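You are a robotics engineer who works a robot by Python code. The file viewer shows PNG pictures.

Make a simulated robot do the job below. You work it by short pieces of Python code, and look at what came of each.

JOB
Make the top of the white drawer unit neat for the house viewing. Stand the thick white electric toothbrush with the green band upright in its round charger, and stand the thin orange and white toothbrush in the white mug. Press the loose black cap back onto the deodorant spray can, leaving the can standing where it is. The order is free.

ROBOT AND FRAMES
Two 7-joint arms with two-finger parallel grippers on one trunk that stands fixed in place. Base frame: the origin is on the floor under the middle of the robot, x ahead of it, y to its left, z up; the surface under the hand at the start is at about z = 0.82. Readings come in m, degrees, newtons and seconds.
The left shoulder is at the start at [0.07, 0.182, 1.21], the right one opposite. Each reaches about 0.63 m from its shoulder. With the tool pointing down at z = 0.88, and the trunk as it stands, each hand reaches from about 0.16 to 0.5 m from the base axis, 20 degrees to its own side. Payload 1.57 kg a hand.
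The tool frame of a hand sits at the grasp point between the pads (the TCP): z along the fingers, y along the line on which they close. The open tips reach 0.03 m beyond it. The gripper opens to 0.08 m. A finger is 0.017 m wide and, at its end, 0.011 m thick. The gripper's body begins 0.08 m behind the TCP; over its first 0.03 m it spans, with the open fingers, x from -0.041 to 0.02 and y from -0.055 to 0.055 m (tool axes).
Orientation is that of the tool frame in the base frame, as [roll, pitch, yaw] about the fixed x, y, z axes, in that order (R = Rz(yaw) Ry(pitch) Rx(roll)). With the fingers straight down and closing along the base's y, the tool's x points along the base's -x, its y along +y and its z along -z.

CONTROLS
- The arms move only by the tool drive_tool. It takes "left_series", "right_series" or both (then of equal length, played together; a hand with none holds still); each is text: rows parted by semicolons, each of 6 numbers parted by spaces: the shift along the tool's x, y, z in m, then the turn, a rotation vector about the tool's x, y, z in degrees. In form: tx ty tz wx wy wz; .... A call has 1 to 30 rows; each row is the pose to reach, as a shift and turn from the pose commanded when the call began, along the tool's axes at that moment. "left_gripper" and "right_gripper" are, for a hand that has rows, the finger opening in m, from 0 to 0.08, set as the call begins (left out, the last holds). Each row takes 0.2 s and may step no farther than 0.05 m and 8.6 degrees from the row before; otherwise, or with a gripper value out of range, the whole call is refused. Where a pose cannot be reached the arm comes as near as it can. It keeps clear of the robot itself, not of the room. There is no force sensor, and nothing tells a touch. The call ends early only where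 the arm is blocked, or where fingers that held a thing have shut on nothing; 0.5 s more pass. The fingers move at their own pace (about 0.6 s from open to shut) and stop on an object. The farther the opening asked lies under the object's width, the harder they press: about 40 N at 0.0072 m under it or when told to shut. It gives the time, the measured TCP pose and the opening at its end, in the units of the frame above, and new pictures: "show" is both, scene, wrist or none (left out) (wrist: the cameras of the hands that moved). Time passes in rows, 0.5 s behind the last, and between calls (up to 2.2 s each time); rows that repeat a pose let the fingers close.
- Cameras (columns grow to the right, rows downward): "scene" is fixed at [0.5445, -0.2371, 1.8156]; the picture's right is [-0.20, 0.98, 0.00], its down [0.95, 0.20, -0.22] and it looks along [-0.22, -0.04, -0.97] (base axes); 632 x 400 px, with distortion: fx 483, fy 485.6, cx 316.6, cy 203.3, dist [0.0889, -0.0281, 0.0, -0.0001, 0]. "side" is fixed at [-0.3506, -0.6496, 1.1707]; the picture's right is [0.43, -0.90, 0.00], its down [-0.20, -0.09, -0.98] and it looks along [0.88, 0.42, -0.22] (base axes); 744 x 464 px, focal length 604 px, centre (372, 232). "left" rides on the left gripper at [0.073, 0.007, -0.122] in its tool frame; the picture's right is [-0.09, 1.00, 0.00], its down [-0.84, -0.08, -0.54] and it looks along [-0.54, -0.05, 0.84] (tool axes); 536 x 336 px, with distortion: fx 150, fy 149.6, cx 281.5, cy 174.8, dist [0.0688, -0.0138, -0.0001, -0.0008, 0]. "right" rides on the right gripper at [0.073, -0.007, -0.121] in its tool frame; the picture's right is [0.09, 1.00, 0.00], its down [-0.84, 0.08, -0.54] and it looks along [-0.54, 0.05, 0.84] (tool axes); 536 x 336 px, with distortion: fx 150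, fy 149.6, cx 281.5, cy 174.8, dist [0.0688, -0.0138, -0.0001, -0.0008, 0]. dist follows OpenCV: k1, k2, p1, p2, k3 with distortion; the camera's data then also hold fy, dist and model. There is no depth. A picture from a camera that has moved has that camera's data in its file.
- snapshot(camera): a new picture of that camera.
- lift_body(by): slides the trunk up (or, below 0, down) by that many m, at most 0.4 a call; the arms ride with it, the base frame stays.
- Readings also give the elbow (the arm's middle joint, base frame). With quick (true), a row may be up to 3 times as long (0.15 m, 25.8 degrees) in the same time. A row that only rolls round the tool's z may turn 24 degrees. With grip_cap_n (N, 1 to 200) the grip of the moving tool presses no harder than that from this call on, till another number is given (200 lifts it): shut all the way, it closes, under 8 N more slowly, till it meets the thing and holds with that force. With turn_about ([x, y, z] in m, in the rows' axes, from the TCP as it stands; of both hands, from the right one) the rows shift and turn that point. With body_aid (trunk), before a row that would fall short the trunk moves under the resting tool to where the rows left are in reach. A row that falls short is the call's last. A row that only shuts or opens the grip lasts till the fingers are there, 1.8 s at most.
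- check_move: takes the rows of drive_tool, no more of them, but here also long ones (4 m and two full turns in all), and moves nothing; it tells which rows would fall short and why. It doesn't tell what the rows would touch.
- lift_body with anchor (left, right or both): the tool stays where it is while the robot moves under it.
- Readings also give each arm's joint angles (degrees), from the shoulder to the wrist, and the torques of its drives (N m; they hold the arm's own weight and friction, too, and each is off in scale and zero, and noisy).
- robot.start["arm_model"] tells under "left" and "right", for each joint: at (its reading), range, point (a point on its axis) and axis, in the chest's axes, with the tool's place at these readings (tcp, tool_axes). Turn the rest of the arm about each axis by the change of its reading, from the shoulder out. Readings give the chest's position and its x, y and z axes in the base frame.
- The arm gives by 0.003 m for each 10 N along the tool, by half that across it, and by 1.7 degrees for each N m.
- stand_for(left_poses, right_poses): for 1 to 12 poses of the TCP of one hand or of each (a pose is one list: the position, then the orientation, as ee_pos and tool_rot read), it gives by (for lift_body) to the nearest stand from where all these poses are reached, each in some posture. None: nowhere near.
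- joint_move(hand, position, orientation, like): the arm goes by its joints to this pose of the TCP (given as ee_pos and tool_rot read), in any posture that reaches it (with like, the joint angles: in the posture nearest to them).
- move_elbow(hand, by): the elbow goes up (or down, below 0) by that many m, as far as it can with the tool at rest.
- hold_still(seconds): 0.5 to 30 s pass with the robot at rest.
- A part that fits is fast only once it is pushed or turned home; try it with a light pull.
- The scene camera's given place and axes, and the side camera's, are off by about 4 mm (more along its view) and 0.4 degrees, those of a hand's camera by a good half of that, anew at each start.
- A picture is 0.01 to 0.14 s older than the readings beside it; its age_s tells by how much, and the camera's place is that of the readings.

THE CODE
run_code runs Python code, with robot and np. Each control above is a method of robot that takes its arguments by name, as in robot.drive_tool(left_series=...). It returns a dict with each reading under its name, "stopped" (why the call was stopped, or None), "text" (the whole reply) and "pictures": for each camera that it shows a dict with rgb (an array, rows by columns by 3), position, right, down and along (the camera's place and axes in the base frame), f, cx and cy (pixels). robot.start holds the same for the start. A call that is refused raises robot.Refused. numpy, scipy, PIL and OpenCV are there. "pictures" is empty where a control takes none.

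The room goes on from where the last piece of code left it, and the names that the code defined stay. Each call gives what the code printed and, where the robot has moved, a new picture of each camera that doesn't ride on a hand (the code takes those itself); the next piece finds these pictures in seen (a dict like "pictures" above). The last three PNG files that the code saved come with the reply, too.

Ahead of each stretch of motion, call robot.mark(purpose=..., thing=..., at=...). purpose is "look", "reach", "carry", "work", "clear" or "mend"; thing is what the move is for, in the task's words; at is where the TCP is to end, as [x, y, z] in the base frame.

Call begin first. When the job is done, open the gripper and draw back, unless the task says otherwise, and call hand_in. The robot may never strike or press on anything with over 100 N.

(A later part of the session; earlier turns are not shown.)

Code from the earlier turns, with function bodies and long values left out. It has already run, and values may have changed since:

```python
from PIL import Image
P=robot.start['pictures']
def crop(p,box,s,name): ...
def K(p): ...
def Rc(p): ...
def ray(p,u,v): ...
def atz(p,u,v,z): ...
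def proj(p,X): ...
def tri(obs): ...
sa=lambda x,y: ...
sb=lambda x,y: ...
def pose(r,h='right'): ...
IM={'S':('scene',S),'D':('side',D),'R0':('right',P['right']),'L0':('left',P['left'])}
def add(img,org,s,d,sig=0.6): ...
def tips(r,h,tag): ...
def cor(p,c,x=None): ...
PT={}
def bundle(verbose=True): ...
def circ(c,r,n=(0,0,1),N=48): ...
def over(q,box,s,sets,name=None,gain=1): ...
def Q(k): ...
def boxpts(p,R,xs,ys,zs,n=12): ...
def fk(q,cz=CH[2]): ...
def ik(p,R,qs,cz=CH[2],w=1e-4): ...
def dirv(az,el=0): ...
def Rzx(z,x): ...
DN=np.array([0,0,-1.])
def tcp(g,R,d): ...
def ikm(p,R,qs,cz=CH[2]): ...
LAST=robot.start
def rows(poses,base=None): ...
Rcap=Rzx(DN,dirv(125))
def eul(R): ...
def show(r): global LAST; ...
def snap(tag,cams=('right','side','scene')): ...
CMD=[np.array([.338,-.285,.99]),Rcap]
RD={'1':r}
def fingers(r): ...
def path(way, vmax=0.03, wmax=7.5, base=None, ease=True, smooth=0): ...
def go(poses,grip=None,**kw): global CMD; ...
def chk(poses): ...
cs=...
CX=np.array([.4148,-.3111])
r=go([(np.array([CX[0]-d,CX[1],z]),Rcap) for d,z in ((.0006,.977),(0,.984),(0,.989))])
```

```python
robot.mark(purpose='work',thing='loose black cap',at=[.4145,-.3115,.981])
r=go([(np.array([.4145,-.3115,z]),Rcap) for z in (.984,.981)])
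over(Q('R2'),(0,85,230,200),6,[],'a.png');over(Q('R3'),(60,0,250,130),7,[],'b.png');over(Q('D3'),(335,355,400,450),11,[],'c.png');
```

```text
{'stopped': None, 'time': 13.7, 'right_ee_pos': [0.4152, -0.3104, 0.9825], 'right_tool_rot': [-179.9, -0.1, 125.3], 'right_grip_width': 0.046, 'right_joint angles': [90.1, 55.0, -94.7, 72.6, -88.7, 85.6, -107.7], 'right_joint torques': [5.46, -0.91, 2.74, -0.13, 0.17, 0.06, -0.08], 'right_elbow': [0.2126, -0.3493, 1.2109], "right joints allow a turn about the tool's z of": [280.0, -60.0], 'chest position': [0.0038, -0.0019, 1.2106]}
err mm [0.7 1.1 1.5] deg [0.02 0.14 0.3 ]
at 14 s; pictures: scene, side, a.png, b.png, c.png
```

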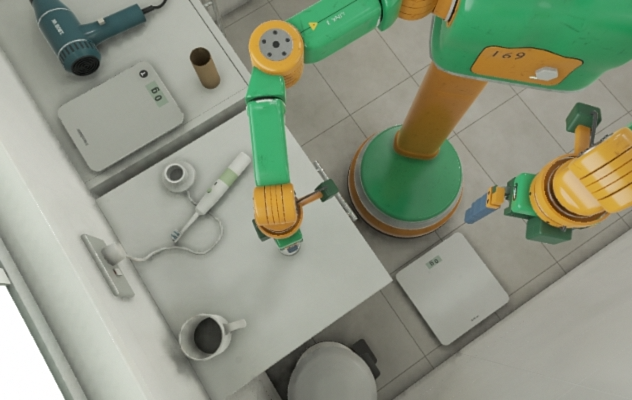

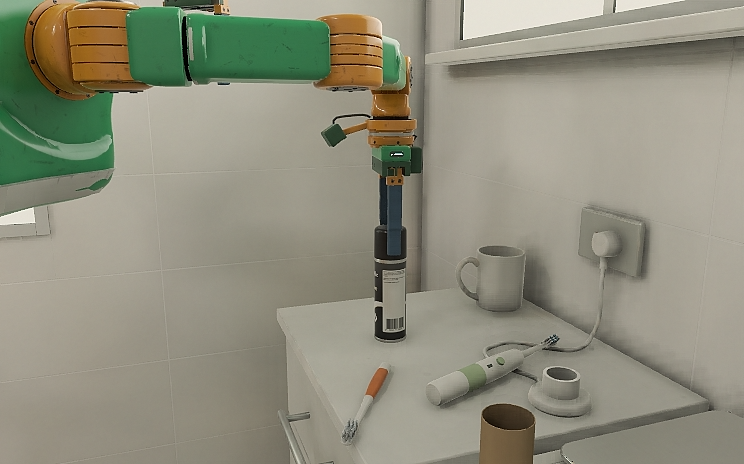

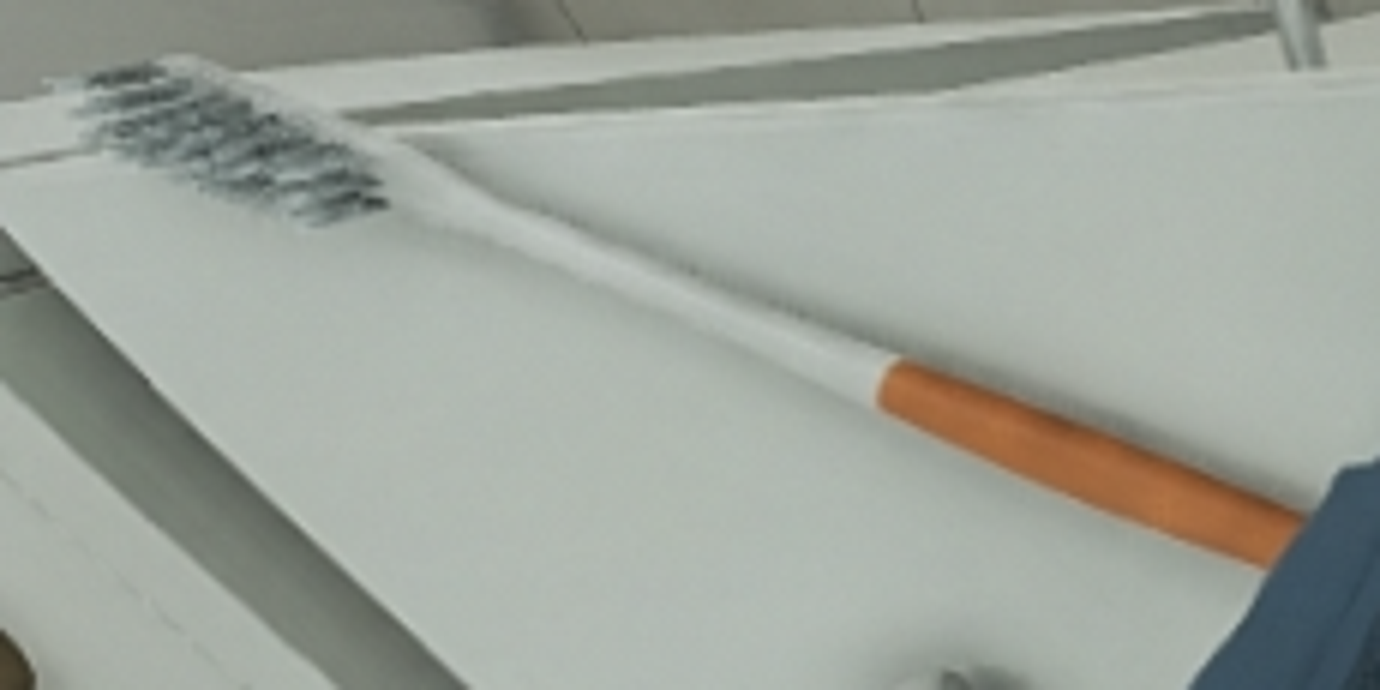

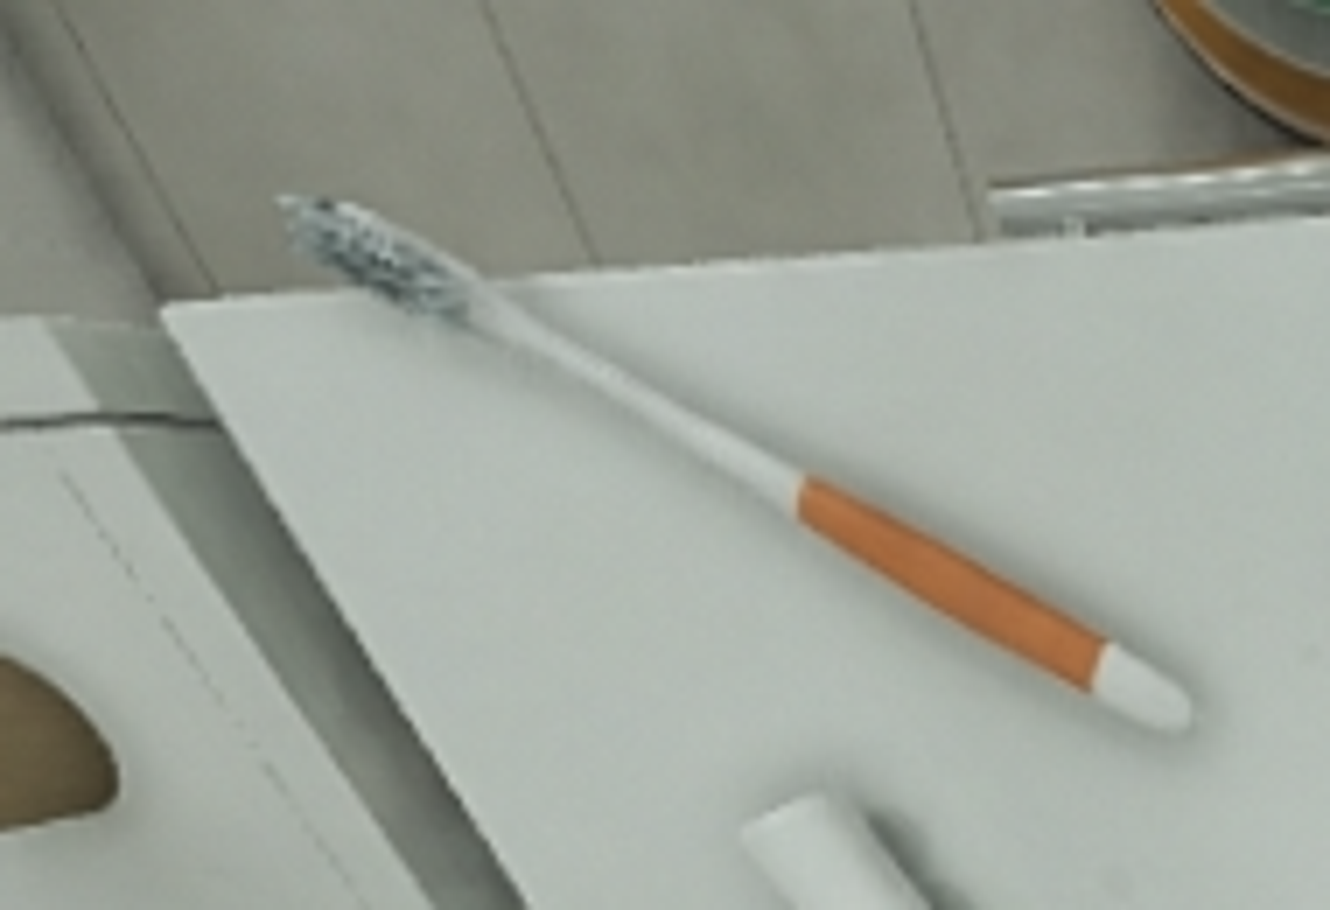

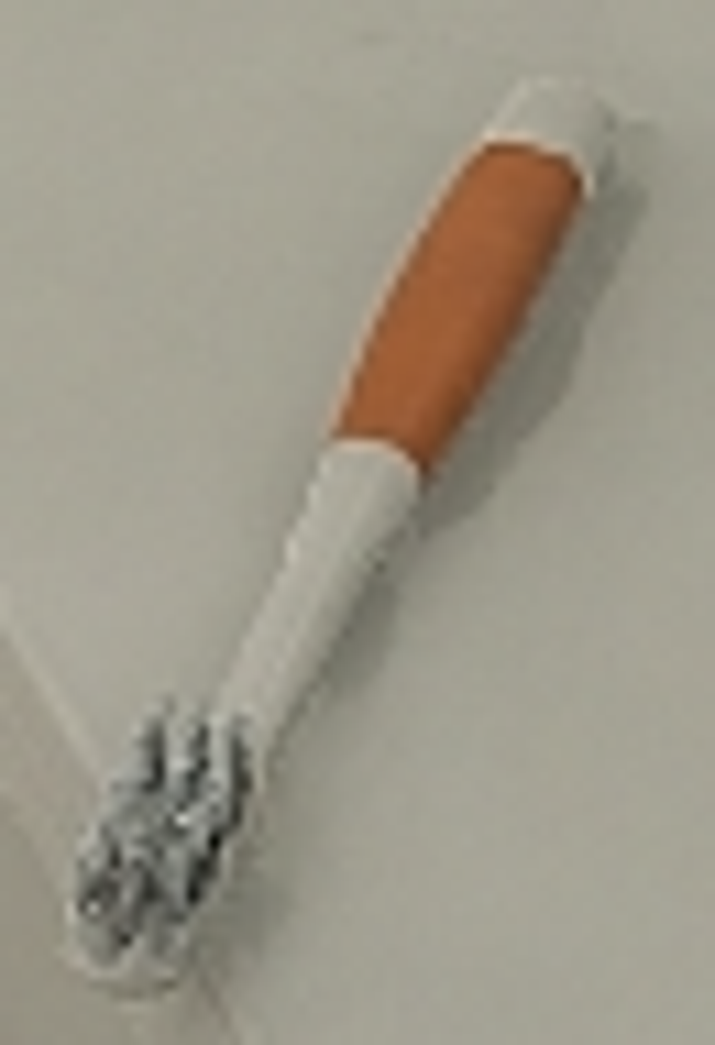

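```python
add('R2',(0,85),6,dict(oneck=(882,382)),1.0)
add('R2',(220,130),9,dict(cap=(569,383)),0.6)
add('R2',(0,0),3,dict(c2=(1590,198)),2.0)
add('R3',(60,0),7,dict(oneck=(801,495),oend=(1098,665),c1=(160,303)),0.8)
tips(RD['2'],'right','r2');add('D2',(300,220),7,{'r2-':(362,964)},0.7)
tips(RD['3'],'right','r3');add('D3',(340,170),7,{'r3-':(375,385)},0.7)
bundle()
ou=PT['oend']-PT['oneck'];oaz=np.degrees(np.arctan2(ou[1],ou[0]));print(oaz)
og=PT['oneck']-dirv(oaz)*.008;og[2]=.8235
for a in (10,15,20):
    Ro=Rzx(dirv(oaz,-90+a),dirv(oaz+180));Rm=Rzx(dirv(-5,-(a-13)),-DN)
    sq=[([.4145,-.3115,1.03],Rcap),([.34,-.335,1.02],Rzx(DN,dirv(140))),(tcp(og+[0,0,.035],Ro,.025),Ro),(tcp(og,Ro,.025),Ro),(tcp(og+[0,0,.03],Ro,.025),Ro),([.3,-.40,.96],Rzx(dirv(10,-70),dirv(150))),([.43,-.42,1.06],Rzx(dirv(0,-35),dirv(90))),(tcp([.585,-.421,1.035],Rm,.025),Rm)]
    print(a);chk(sq)
    q=np.array(LAST['right_joint angles'])
    for p,R in path(sq,vmax=.05,wmax=20,ease=False):
        q,e=ik(np.array(p),R,q);print(np.round(p,2),q.round(0),round(e,4),fk(q)[2][3].round(2)) if a==15 else None
```

```text
scene [ 1.8843 -2.8329  4.6422] [-0.1745  0.3889  0.1768]
side [1.2881 0.3017 0.7035] [-0.3779 -0.0375  0.0998]
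right [-0.9537 -1.4962  2.3357] [-0.0301  0.2239  0.0955]
left [0.2439 2.5236 0.417 ] [ 0.0024  0.1681 -0.104 ]
c1 [ 0.1075 -0.4306  0.8195] [1.3 1.  2.2]
c2 [ 0.4434 -0.0919  0.8179] [1.3 1.2 1.9]
c3 [ 0.4007 -0.7266  0.8158] [1.5 1.6 1.7]
cap [ 0.3388 -0.2831  0.8602] [0.7 0.6 1.1]
chg [ 0.3213 -0.5701  0.8554] [1.1 0.9 1.2]
ebut [ 0.3416 -0.4948  0.8474] [1.2 0.9 1.3]
ehead [ 0.4449 -0.5395  0.8438] [1.1 1.  1.3]
eled [ 0.3243 -0.4859  0.8466] [1.2 0.9 1.3]
h1 [ 0.1937 -0.3017  0.7128] [1.5 1.4 4.6]
mug [ 0.6167 -0.4238  0.9136] [1.5 1.2 1.5]
nozzle [ 0.4143 -0.3115  0.9715] [0.8 0.7 1. ]
oend [ 0.2953 -0.3555  0.827 ] [0.8 0.7 1.1]
oneck [ 0.2269 -0.369   0.8264] [0.7 0.7 1. ]
pl1 [ 0.4908 -0.6373  1.0042] [1.5 1.4 1.6]
pl2 [ 0.5736 -0.5505  1.0047] [1.5 1.5 1.7]
tube [ 0.0922 -0.5594  0.917 ] [1.2 0.9 1. ]
rms 0.5625186004005417 [('R1', 'f1+', array([-1.4, -0.7]))]
11.199823802989584
10
every row is in reach
15
every row is in reach
[ 0.41 -0.31  1.03] [  97.   54.  -93.   71.  -87.   94. -108.] 0.0 [ 0.22 -0.35  1.23]
[ 0.37 -0.33  1.02] [  97.   68.  -93.   89.  -87.   94. -113.] 0.0 [ 0.17 -0.38  1.22]
[ 0.33 -0.34  1.01] [  96.   80.  -94.  103.  -90.   90. -122.] 0.0 [ 0.13 -0.39  1.21]
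[ 0.3  -0.35  0.97] [  91.   92.  -98.  115.  -96.   79. -134.] 0.0 [ 0.08 -0.4   1.21]
[ 0.26 -0.36  0.94] [  87.  103. -105.  121. -102.   66. -150.] 0.0 [ 0.04 -0.4   1.2 ]
[ 0.23 -0.37  0.9 ] [  65.  109. -102.  122. -106.   43. -165.] 0.0 [ 0.02 -0.4   1.23]
[ 0.21 -0.37  0.86] [  25.  105.  -84.  116. -116.   17. -162.] 0.0 [ 0.06 -0.4   1.24]
[ 0.21 -0.37  0.88] [   6.  110.  -69.  118. -118.   12. -155.] 0.0 [ 0.07 -0.4   1.26]
[ 0.25 -0.38  0.91] [  21.  111.  -70.  116.  -88.   23. -167.] 0.0 [ 0.06 -0.39  1.27]
[ 0.28 -0.39  0.94] [  31.  110.  -66.  111.  -80.   34. -157.] 0.0 [ 0.05 -0.4   1.26]
[ 0.32 -0.4   0.97] [  34.  108.  -61.  105.  -72.   38. -148.] 0.0 [ 0.05 -0.4   1.26]
[ 0.35 -0.41  1.  ] [  37.  107.  -61.  101.  -64.   32. -140.] 0.0 [ 0.05 -0.4   1.25]
[ 0.39 -0.41  1.03] [  37.  106.  -58.  100.  -63.   24. -125.] 0.0 [ 0.06 -0.4   1.25]
[ 0.43 -0.42  1.06] [ 32. 103. -50. 100. -83.  16. -89.] 0.0 [ 0.07 -0.4   1.24]
[ 0.46 -0.42  1.06] [  38.   95.  -57.   92.  -58.   12. -101.] 0.0 [ 0.08 -0.4   1.22]
[ 0.48 -0.42  1.05] [  19.   86.  -36.   83.  -24.   10. -123.] 0.0 [ 0.1  -0.4   1.19]
[ 0.51 -0.42  1.05] [  19.   73.  -29.   75.  -19.   10. -121.] 0.0 [ 0.11 -0.39  1.15]
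[ 0.53 -0.42  1.04] [  22.   60.  -24.   66.  -15.   10. -120.] 0.0 [ 0.13 -0.37  1.11]
[ 0.56 -0.42  1.04] [  28.   47.  -17.   56.  -12.   10. -120.] 0.0 [ 0.16 -0.34  1.08]
20
every row is in reach
at 14 s; pictures: scene, side
```

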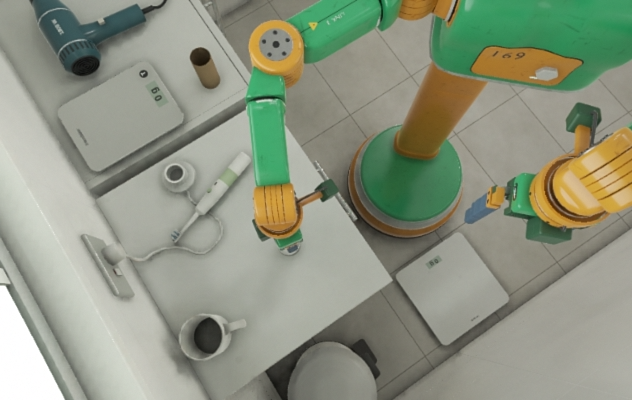

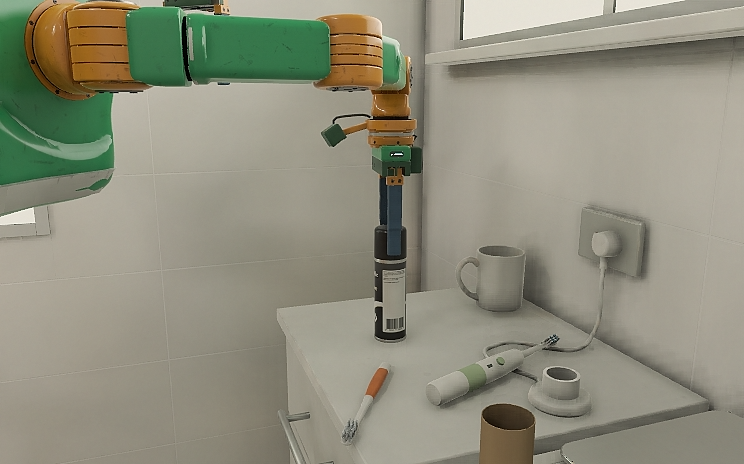

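```python
Ro=Rzx(dirv(oaz,-75),dirv(oaz+180))
pg=tcp(og,Ro,.028);print(pg)
p1=[tuple(CMD),(np.array([.4148,-.3112,.986]),Rcap),(np.array([.4148,-.3112,1.002]),Rcap),(np.array([.4145,-.3113,1.022]),Rcap),(np.array([.405,-.314,1.034]),Rcap)]
p2=path([([.34,-.335,1.02],Rzx(DN,dirv(140))),(pg+[0,0,.025],Ro)],vmax=.03,wmax=7,base=p1[-1],smooth=1)
t=robot.check_move(right_series=rows(p1+p2))['text'];print(t,len(p1+p2))
if 'every row' in t:
    robot.mark(purpose='clear',thing='loose black cap',at=[.405,-.314,1.034])
    r=go(p1,0.07)
    robot.mark(purpose='reach',thing='thin orange and white toothbrush',at=[float(v) for v in pg])
    r=go(p2,0.035);RD['7']=r;snap('7')
    over(Q('R7'),(190,70,370,240),6,[fingers(r),np.array([PT['oneck'],PT['oend'],og])],'a.png');over(Q('D7'),(310,330,420,450),8,[fingers(r)],'b.png');
```

```text
[ 0.2119 -0.372   0.8505]
every row is in reach 17
{'stopped': None, 'time': 15.5, 'right_ee_pos': [0.4078, -0.3136, 1.0325], 'right_tool_rot': [-179.9, -0.2, 125.3], 'right_grip_width': 0.0703, 'right_joint angles': [97.2, 56.9, -92.2, 75.1, -87.3, 94.7, -106.9], 'right_joint torques': [5.66, -1.07, 2.82, -0.44, -0.02, 0.13, -0.03], 'right_elbow': [0.2061, -0.3515, 1.2283], "right joints allow a turn about the tool's z of": [280.0, -60.0], 'chest position': [0.0042, -0.002, 1.2105]}
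err mm [ 2.8  0.4 -1.5] deg [0.11 0.2  0.3 ]
{'stopped': None, 'time': 18.4, 'right_ee_pos': [0.2116, -0.3726, 0.8764], 'right_tool_rot': [179.8, 15.1, -168.9], 'right_grip_width': 0.035, 'right_joint angles': [51.4, 108.9, -103.0, 118.9, -109.5, 25.8, -172.5], 'right_joint torques': [1.74, 3.62, 1.92, 0.49, -0.12, -0.07, -0.02], 'right_elbow': [0.028, -0.3958, 1.2354], "right joints allow a turn about the tool's z of": [360.0, 0.0], 'chest position': [0.0027, -0.0032, 1.2089]}
err mm [-0.3 -0.6  0.9] deg [ 0.21 -0.06 -0.05]
at 18 s; pictures: scene, side, a.png, b.png
```

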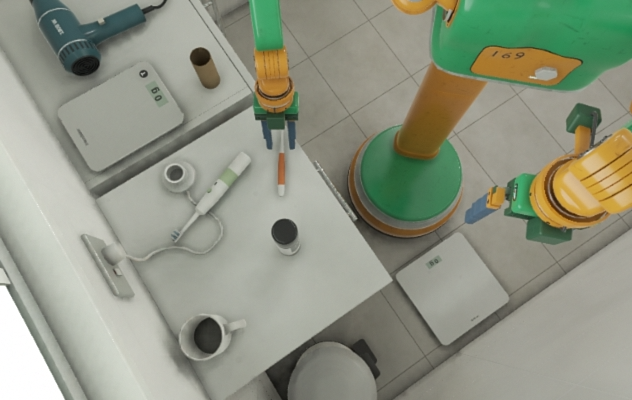

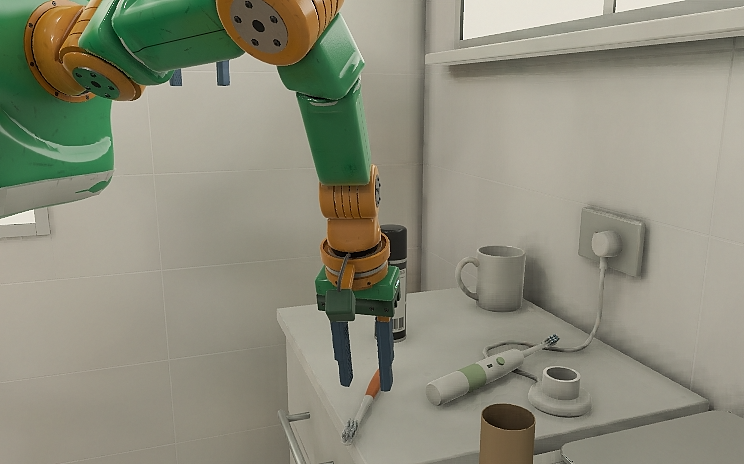

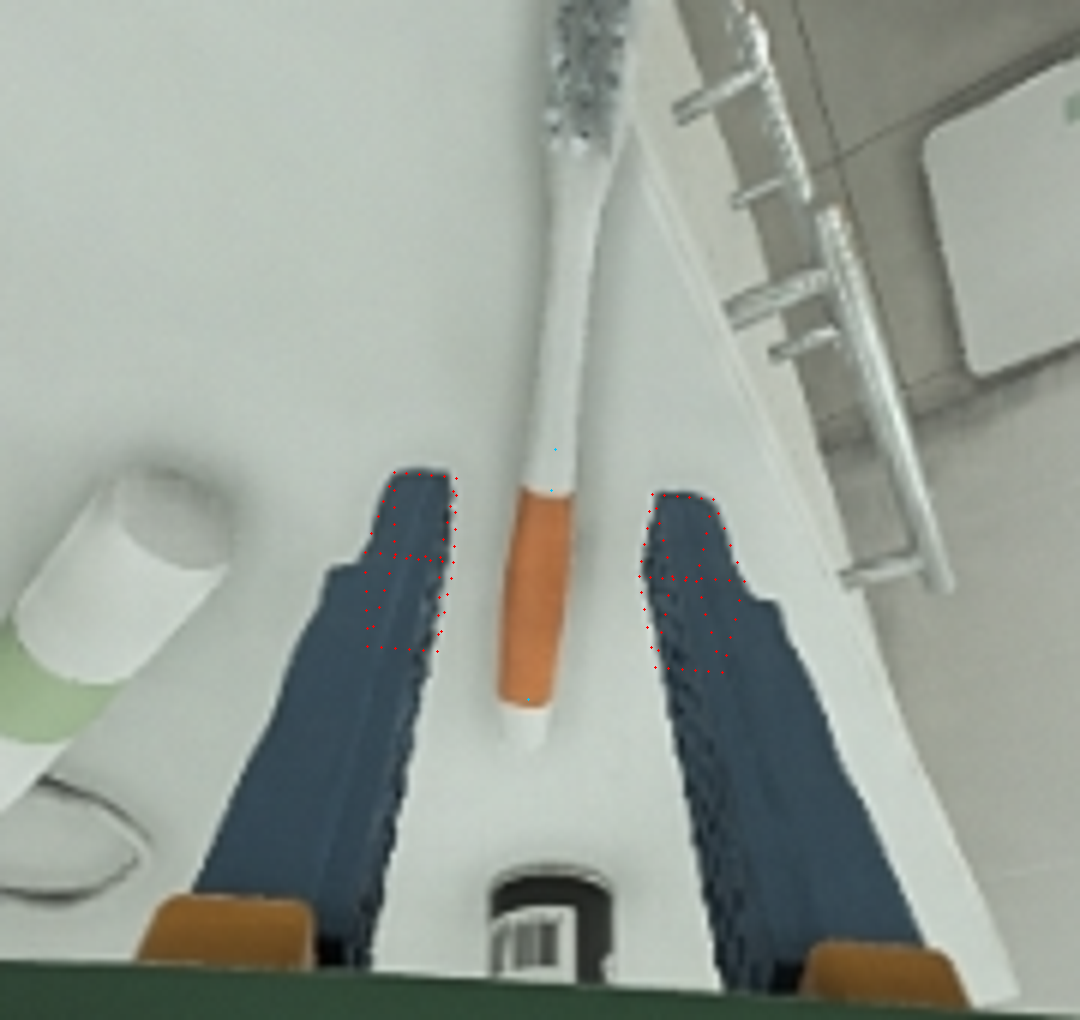

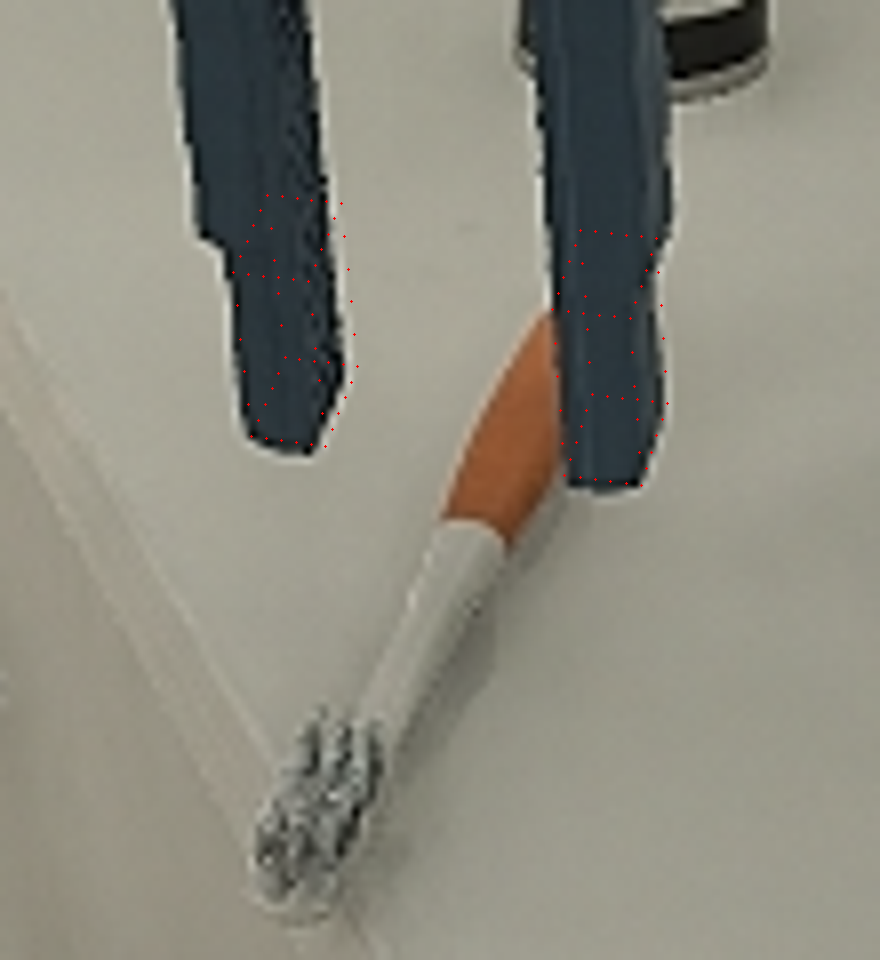

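```python
pg2=pg+[0.0003,0.0003,-.0007]
ps=[(pg2+[0,0,d],Ro) for d in (.014,.005,0)]
t=robot.check_move(right_series=rows(ps))['text'];print(t)
if 'every row' in t:
    r=go(ps);RD['8']=r;snap('8')
    over(Q('R8'),(190,70,370,240),6,[fingers(r),np.array([PT['oneck'],PT['oend'],og])],'a.png');over(Q('D8'),(310,330,420,450),8,[],'b.png');
```

```text
every row is in reach
{'stopped': None, 'time': 19.4, 'right_ee_pos': [0.2114, -0.3704, 0.851], 'right_tool_rot': [179.9, 15.2, -169.0], 'right_grip_width': 0.0352, 'right_joint angles': [51.2, 103.1, -107.8, 114.1, -116.6, 21.4, -165.6], 'right_joint torques': [1.1, 2.97, 1.16, 0.39, 0.04, 0.25, 0.01], 'right_elbow': [0.0426, -0.4018, 1.2208], "right joints allow a turn about the tool's z of": [360.0, -10.0], 'chest position': [-0.0003, -0.0014, 1.2084]}
err mm [-0.8  1.3  1.2] deg [ 0.13 -0.18 -0.17]
at 19 s; pictures: scene, side, a.png, b.png
```

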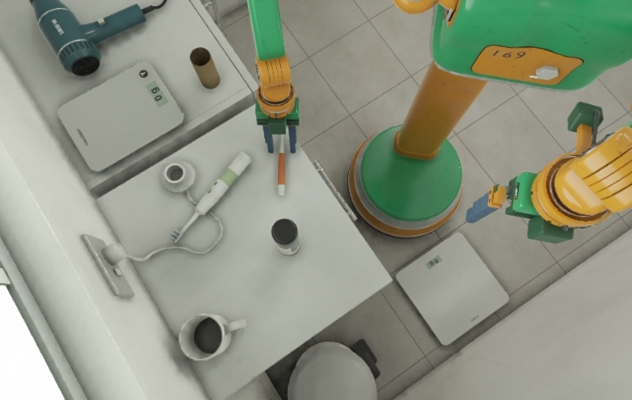

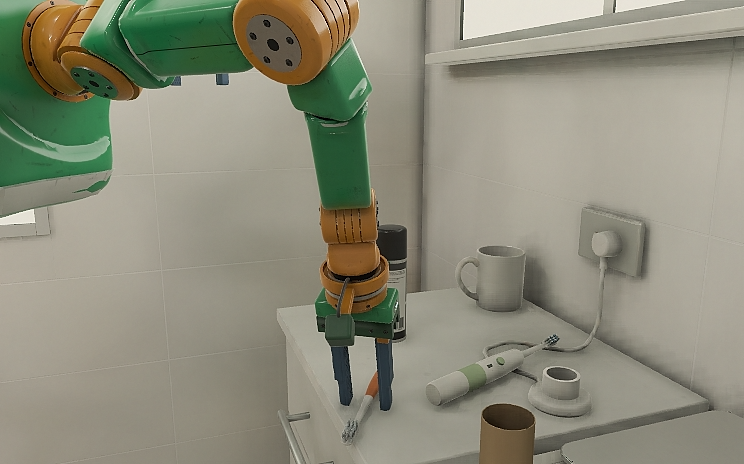

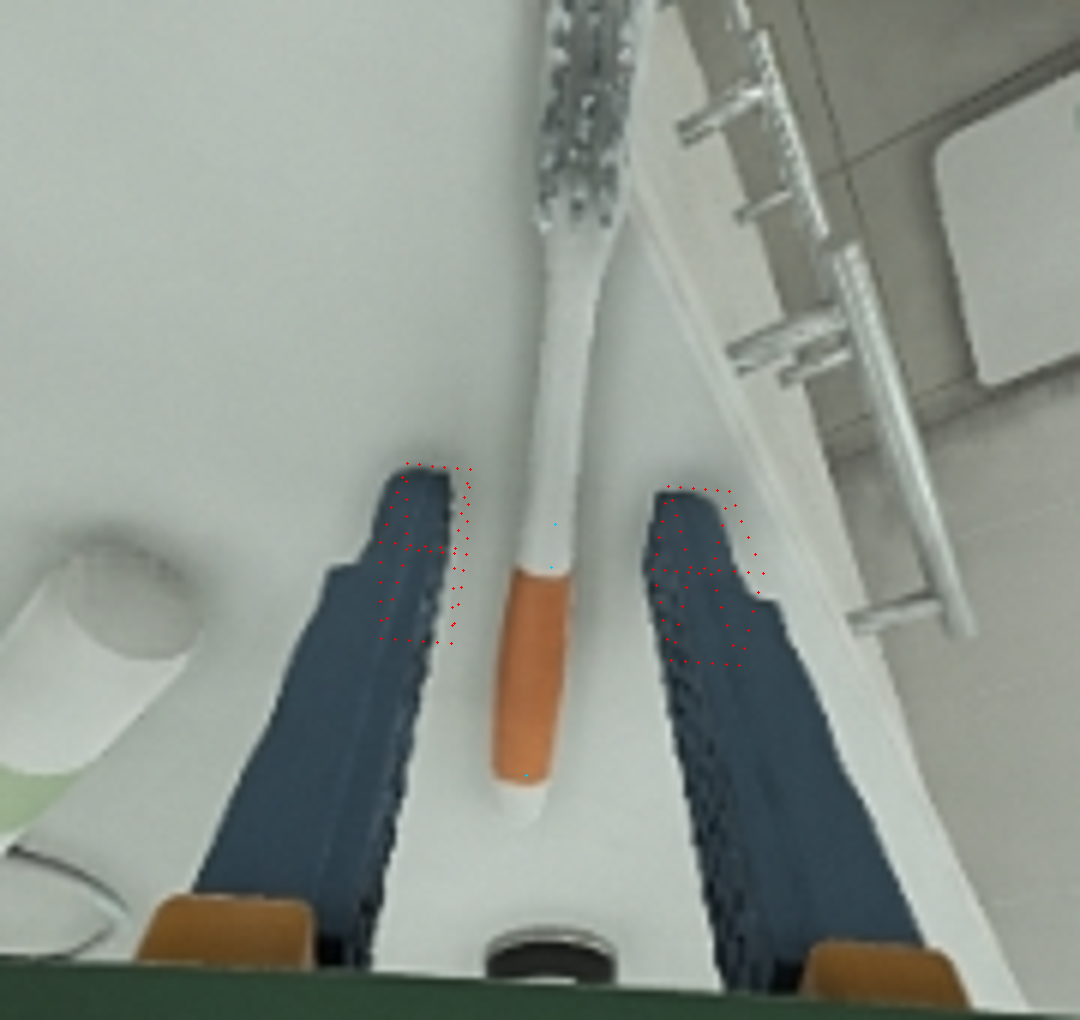

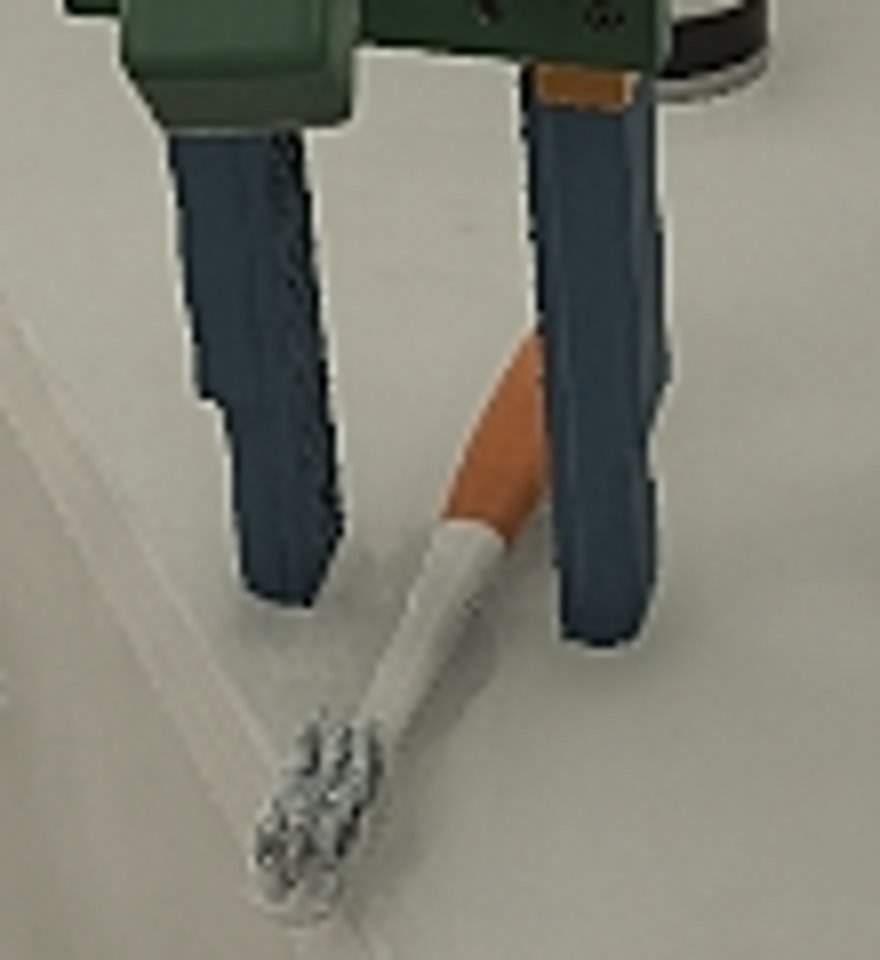

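```python
def snap(tag,cams=('side','scene','right')):
    for c in cams:
        r=robot.snapshot(camera=c);IM[{'right':'R','side':'D','scene':'S','left':'L'}[c]+tag]=(c,r['pictures'][c])
    if 'right_ee_pos' in r: RD[tag]=r
    return r
r=snap('8');show(r);r=RD['8']
over(Q('R8'),(190,70,370,240),6,[fingers(r),np.array([PT['oneck'],PT['oend'],og])],'a.png');over(Q('D8'),(310,330,420,450),8,[fingers(r)],'b.png');
```

```text
{'stopped': None}
at 19 s; pictures: a.png, b.png
```

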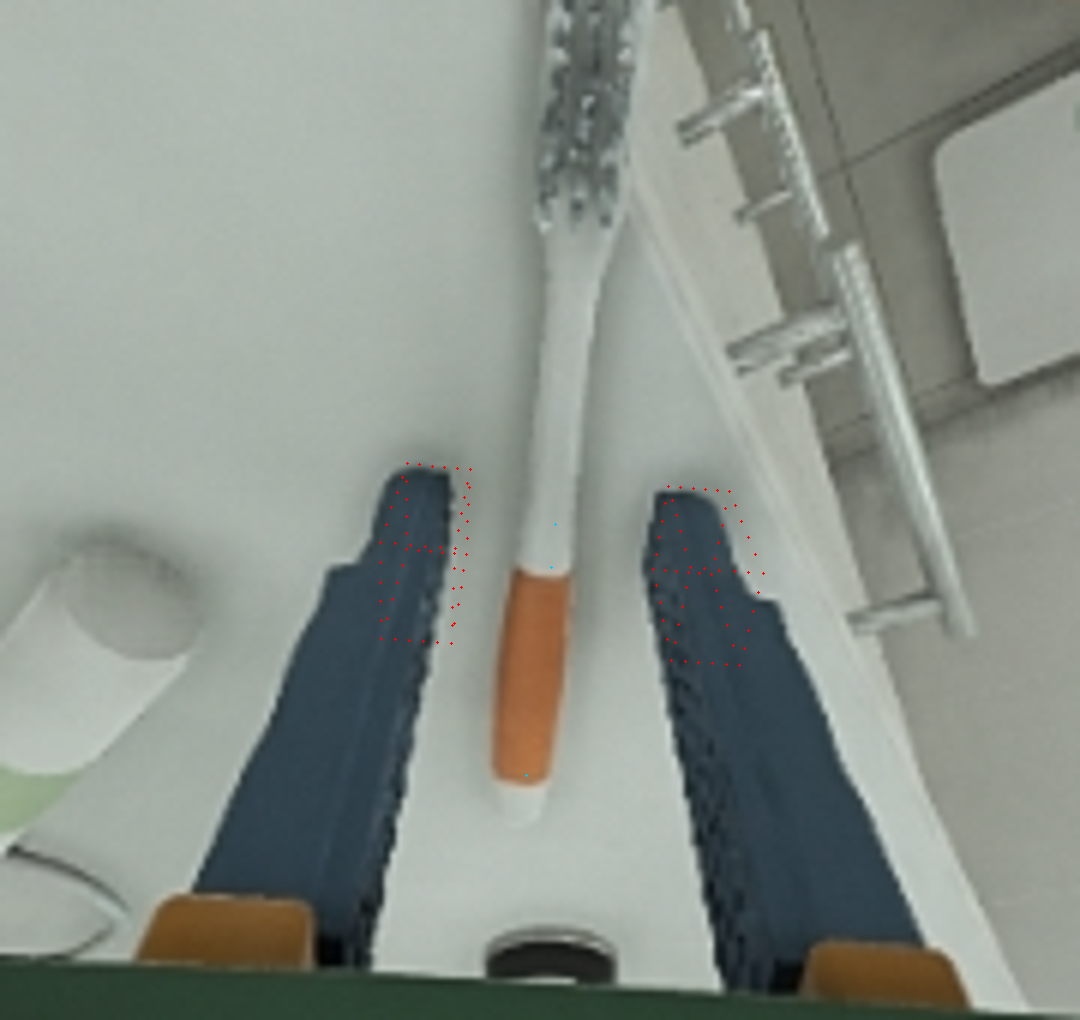

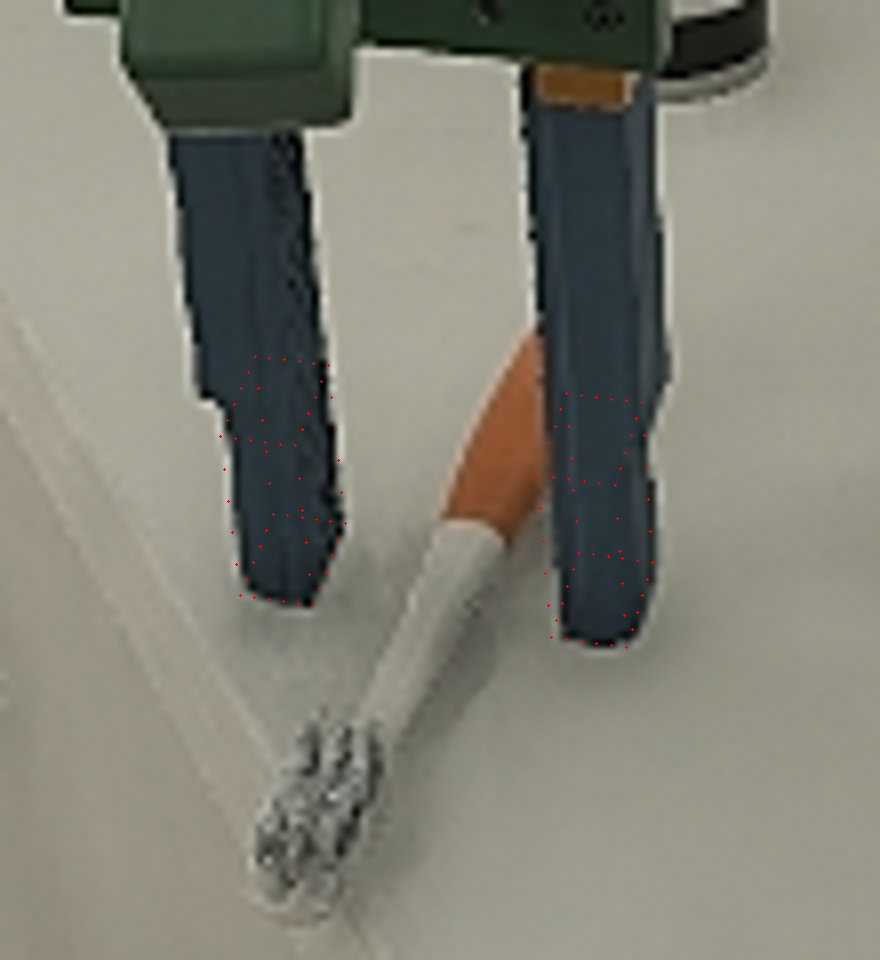

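```python
p_,R_=pose(robot.start);MR=R_.T@Rc(P['right']).T;Mp=R_.T@(P['right']['position']-p_)
def campose(k):
    c=IM[k][1];R=Rc(c).T@MR.T;return c['position']-R@Mp,R
print(campose('R8')[0])
r=go([(pg2+[0,-.0005,-.0008],Ro)],0.0,grip_cap_n=25);RD['9']=r;snap('9')
p,R=campose('R9');print(p)
otail=PT['oend']+dirv(oaz)*.025;otail[2]=.823;ohead=PT['oneck']-dirv(oaz)*.098;ohead[2]=.826
OT=R.T@(otail-p);OH=R.T@(ohead-p);OT[1]=OH[1]=0;print(OT,OH)
I3=np.eye(3);Z3=np.zeros(3)
def handpts(w):
    return np.vstack([boxpts(Z3,I3,(-.0095,.0095),(-w/2-.014,w/2+.014),(-.07,.03)),boxpts(Z3,I3,(-.02,.02),(-max(.042,w/2+.015),max(.042,w/2+.015)),(-.07,-.125)),boxpts(Z3,I3,(-.042,-.02),(-.017,.017),(-.08,-.125)),boxpts(Z3,I3,(.062,.098),(-.023,.009),(-.11,-.15))]+[circ([0,0,z],.04) for z in(-.13,-.16,-.19,-.22,-.245)])
WN=np.array([-.723,.69,0])
def cyl(X,c,r,top): return np.hypot(np.maximum(0,np.linalg.norm(X[:,:2]-c[:2],axis=1)-r),np.maximum(0,X[:,2]-top)).min()
def clear(ps,L):
    out=[]
    for p,R in ps:
        X=p+L@R.T
        out.append([cyl(X,PT['nozzle'],.023,.987),cyl(X,PT['mug'],.042,.914),cyl(X,PT['chg'],.021,.856),cyl(X,PT['tube'],.023,.917),cyl(X,np.array([.51,-.585]),.035,.995),(X@WN).min()+.79,X[:,2].min()-.8185])
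    out=np.array(out);print('can mug chg tube plug wall table',out.min(0).round(3),out.argmin(0))
MUG=PT['mug'].copy()
Rm=Rzx(dirv(-5,-3),-DN)
pm=np.array([MUG[0]+.006,MUG[1],.938])-Rm@OT;print(pm,(Rm@(OH-OT)))
ps=path([(pg+[0.004,0,.035],Ro),([.3,-.41,.97],Rzx(dirv(10,-70),dirv(150))),([.43,-.43,1.06],Rzx(dirv(0,-35),dirv(90))),(pm,Rm)],vmax=.03,wmax=8.2,smooth=1.5);print(len(ps))
clear(ps,handpts(.01));clear(ps,np.linspace(OT,OH,30))
chk(ps[:30])
over(Q('R9'),(190,30,370,240),5,[p+np.linspace(OT,OH,30)@R.T],'a.png');
ms=[circ(MUG,.041),circ(MUG,.037),circ([MUG[0],MUG[1],.826],.033),circ([MUG[0],MUG[1],.8185],.04)]
over(Q('S9'),(170,300,255,370),12,ms,'b.png');over(Q('D9'),(445,235,540,320),10,ms,'c.png');
```

```text
[ 0.2123 -0.3718  0.8504]
{'stopped': None, 'time': 20.8, 'right_ee_pos': [0.2117, -0.3723, 0.8517], 'right_tool_rot': [179.9, 15.0, -169.0], 'right_grip_width': 0.0103, 'right_joint angles': [51.0, 103.1, -107.7, 114.0, -116.2, 21.4, -166.0], 'right_joint torques': [0.82, 2.77, 1.65, -0.36, -0.13, -0.05, -0.05], 'right_elbow': [0.0426, -0.4018, 1.2208], "right joints allow a turn about the tool's z of": [360.0, -10.0], 'chest position': [0.0012, -0.0007, 1.2087]}
err mm [-0.5 -0.1  2.7] deg [ 0.09  0.02 -0.17]
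[ 0.21   -0.3725  0.8516]
[-0.1009  0.      0.0566] [0.0846 0.     0.004 ]
[ 0.5717 -0.4193  1.0417] [-0.0427  0.0037  0.188 ]
28
can mug chg tube plug wall table [0.055 0.113 0.147 0.12  0.1   0.052 0.011] [27 23  6  0 26 27  0]
can mug chg tube plug wall table [0.043 0.024 0.145 0.154 0.031 0.047 0.014] [12 27  6  0 16 27  0]
right hand would fall short: row 26 (row 26: the arm is stretched; short by 0.012 m and 321.0 degrees; another posture of the arm reaches the last pose; with body_aid the robot looks for a place from which the rows are in reach)
at 21 s; pictures: scene, side, a.png, b.png, c.png
```

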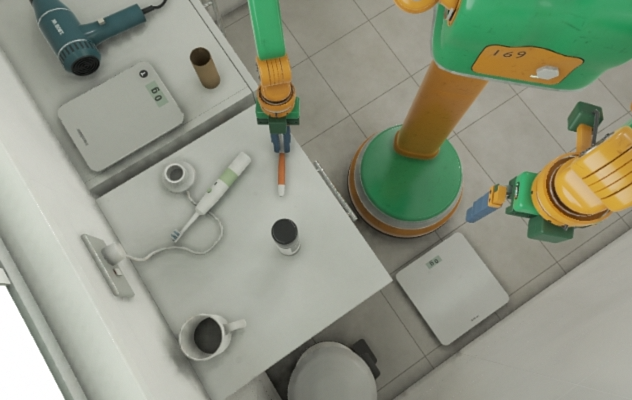

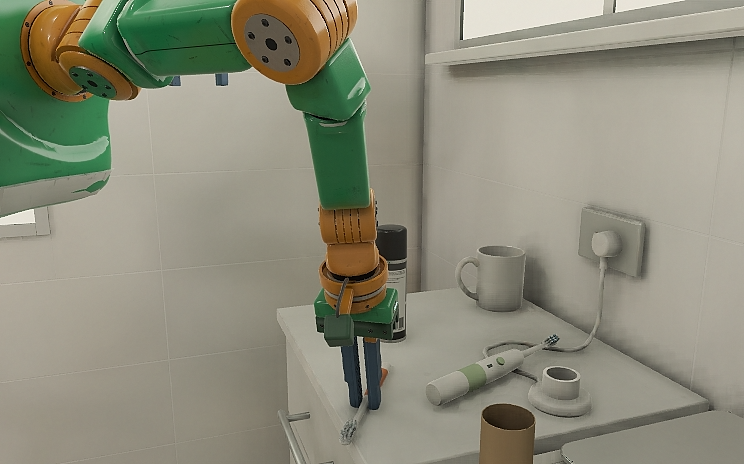

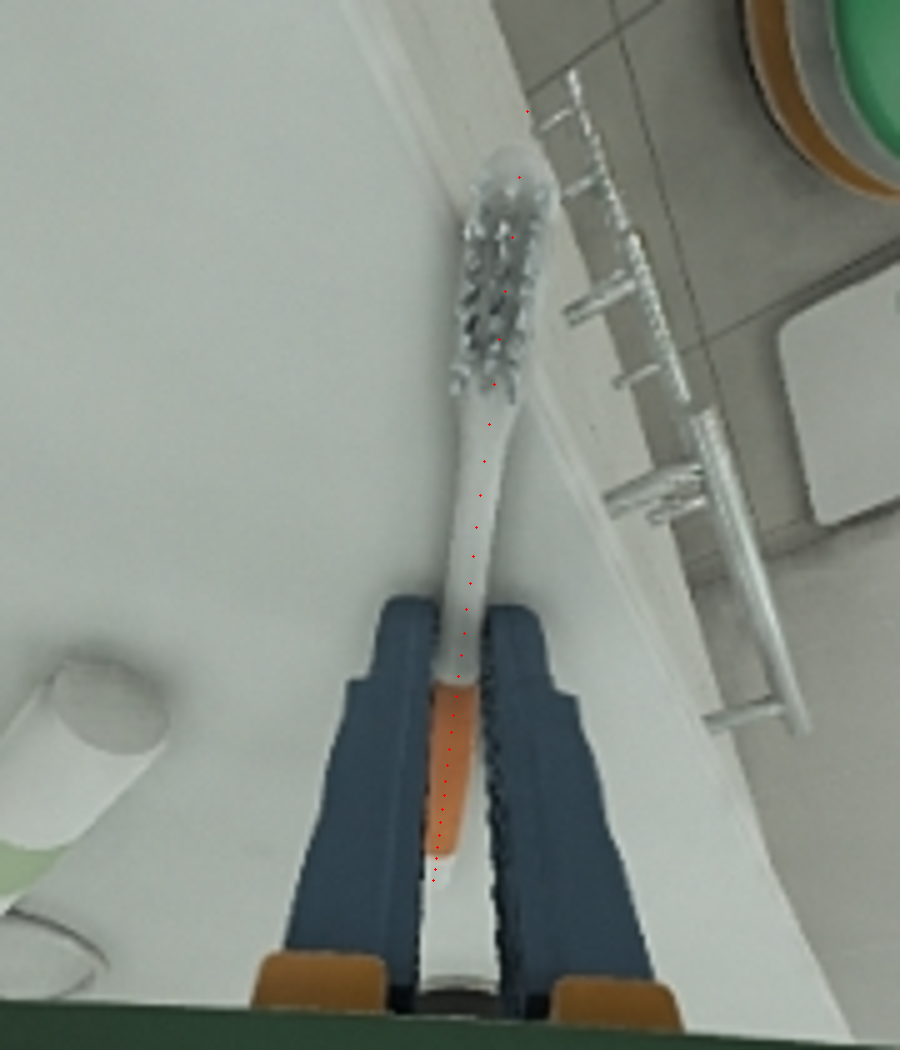

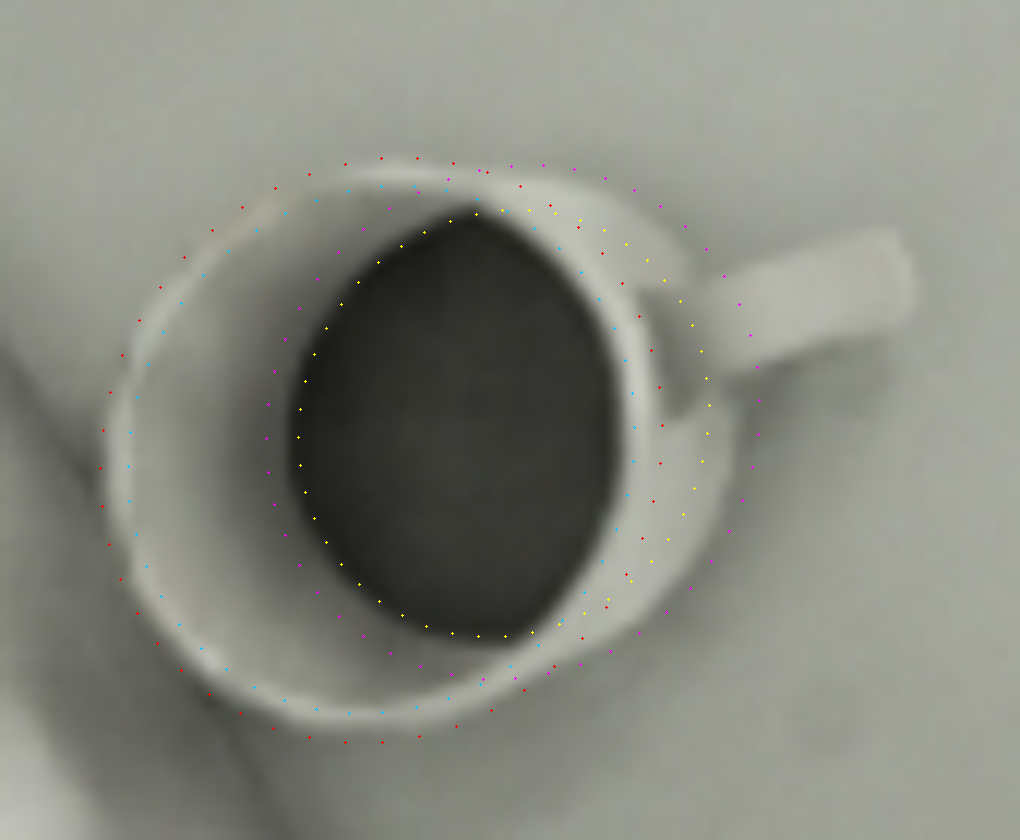

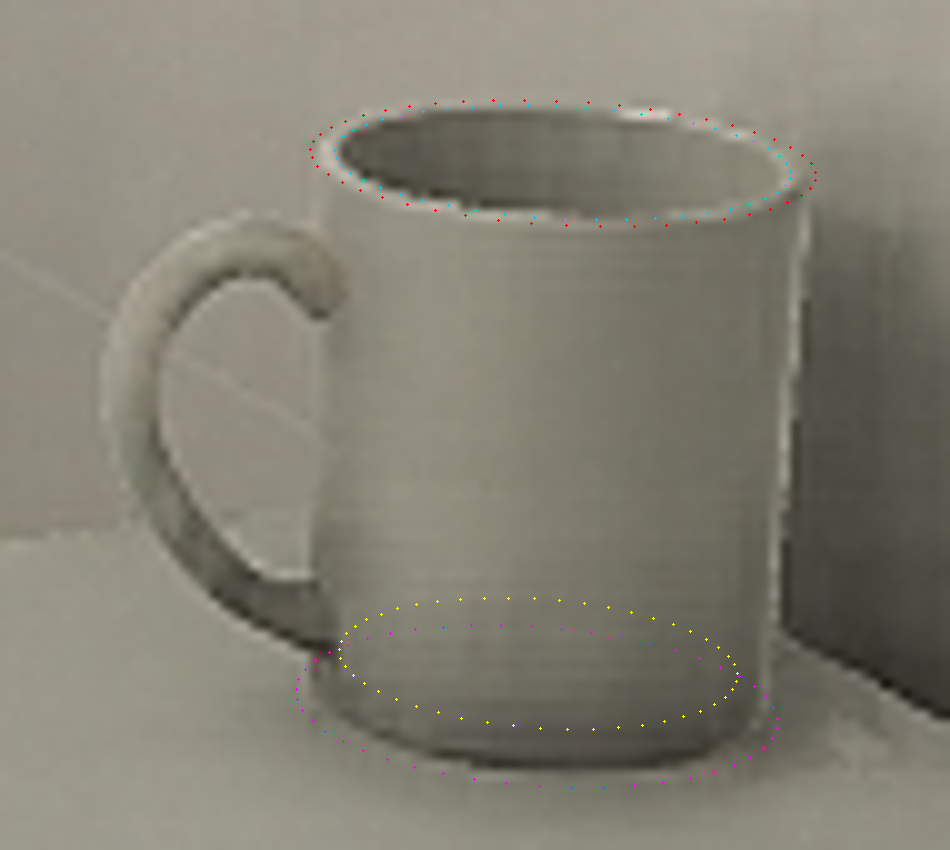

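```python
def ck(ps):
    return robot.check_move(right_series=rows(ps))['text'][:170]
res={}
for az in (-12,-5,3):
  for pit in (3,8):
    Rm=Rzx(dirv(az,-pit),-DN);pm=np.array([MUG[0]-(.0 if pit==3 else .008),MUG[1],.938])-Rm@OT
    for nm,mid in dict(A=[([.3,-.41,.96],Rzx(dirv(10,-80),dirv(140))),([.40,-.42,1.03],Rzx(dirv(0,-60),dirv(50)))],
                       B=[([.3,-.40,.96],Rzx(dirv(10,-70),dirv(150))),([.43,-.42,1.06],Rzx(dirv(10,-40),dirv(80)))]).items():
        ps=path([(pg+[0.006,0,.03],Rzx(Ro[:,2],dirv(187)))]+mid+[(pm,Rm)],vmax=.035,wmax=8.4,smooth=1.5)
        res[az,pit,nm]=ps
        print(az,pit,nm,len(ps),ck(ps if len(ps)<=30 else ps[len(ps)-30:]))
```

```text
-12 3 A 29 right hand would fall short: row 26 (row 26: the arm is stretched; short by 0.015 m and 294.0 degrees; another posture of the arm reaches the last pose; with body_aid the
-12 3 B 27 right hand would fall short: row 25 (row 25: the arm is stretched; short by 0.012 m and 309.0 degrees; another posture of the arm reaches the last pose; with body_aid the
-12 8 A 28 right hand would fall short: row 25 (row 25: the arm is stretched; short by 0.017 m and 289.0 degrees; another posture of the arm reaches the last pose; with body_aid the
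-12 8 B 27 right hand would fall short: row 25 (row 25: the arm is stretched; short by 0.011 m and 305.0 degrees; another posture of the arm reaches the last pose; with body_aid the
-5 3 A 28 right hand would fall short: row 26 (row 26: the arm is stretched; short by 0.016 m and 313.0 degrees; another posture of the arm reaches the last pose; with body_aid the
-5 3 B 26 right hand would fall short: row 24 (row 24: the arm is stretched; short by 0.013 m and 321.0 degrees; another posture of the arm reaches the last pose; with body_aid the
-5 8 A 28 right hand would fall short: row 26 (row 26: the arm is stretched; short by 0.016 m and 310.0 degrees; another posture of the arm reaches the last pose; with body_aid the
-5 8 B 26 right hand would fall short: row 24 (row 24: the arm is stretched; short by 0.013 m and 317.0 degrees; another posture of the arm reaches the last pose; with body_aid the
3 3 A 28 right hand would fall short: row 27 (row 27: the arm is stretched; short by 0.014 m and 338.0 degrees; another posture of the arm reaches the last pose; with body_aid the
3 3 B 26 right hand would fall short: row 25 (row 25: the arm is stretched; short by 0.01 m and 342.0 degrees; another posture of the arm reaches the last pose; with body_aid the 
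3 8 A 28 right hand would fall short: row 27 (row 27: the arm is stretched; short by 0.015 m and 335.0 degrees; another posture of the arm reaches the last pose; with body_aid the
3 8 B 26 right hand would fall short: row 25 (row 25: the arm is stretched; short by 0.012 m and 337.0 degrees; another posture of the arm reaches the last pose; with body_aid the
at 21 s; pictures: scene, side
```

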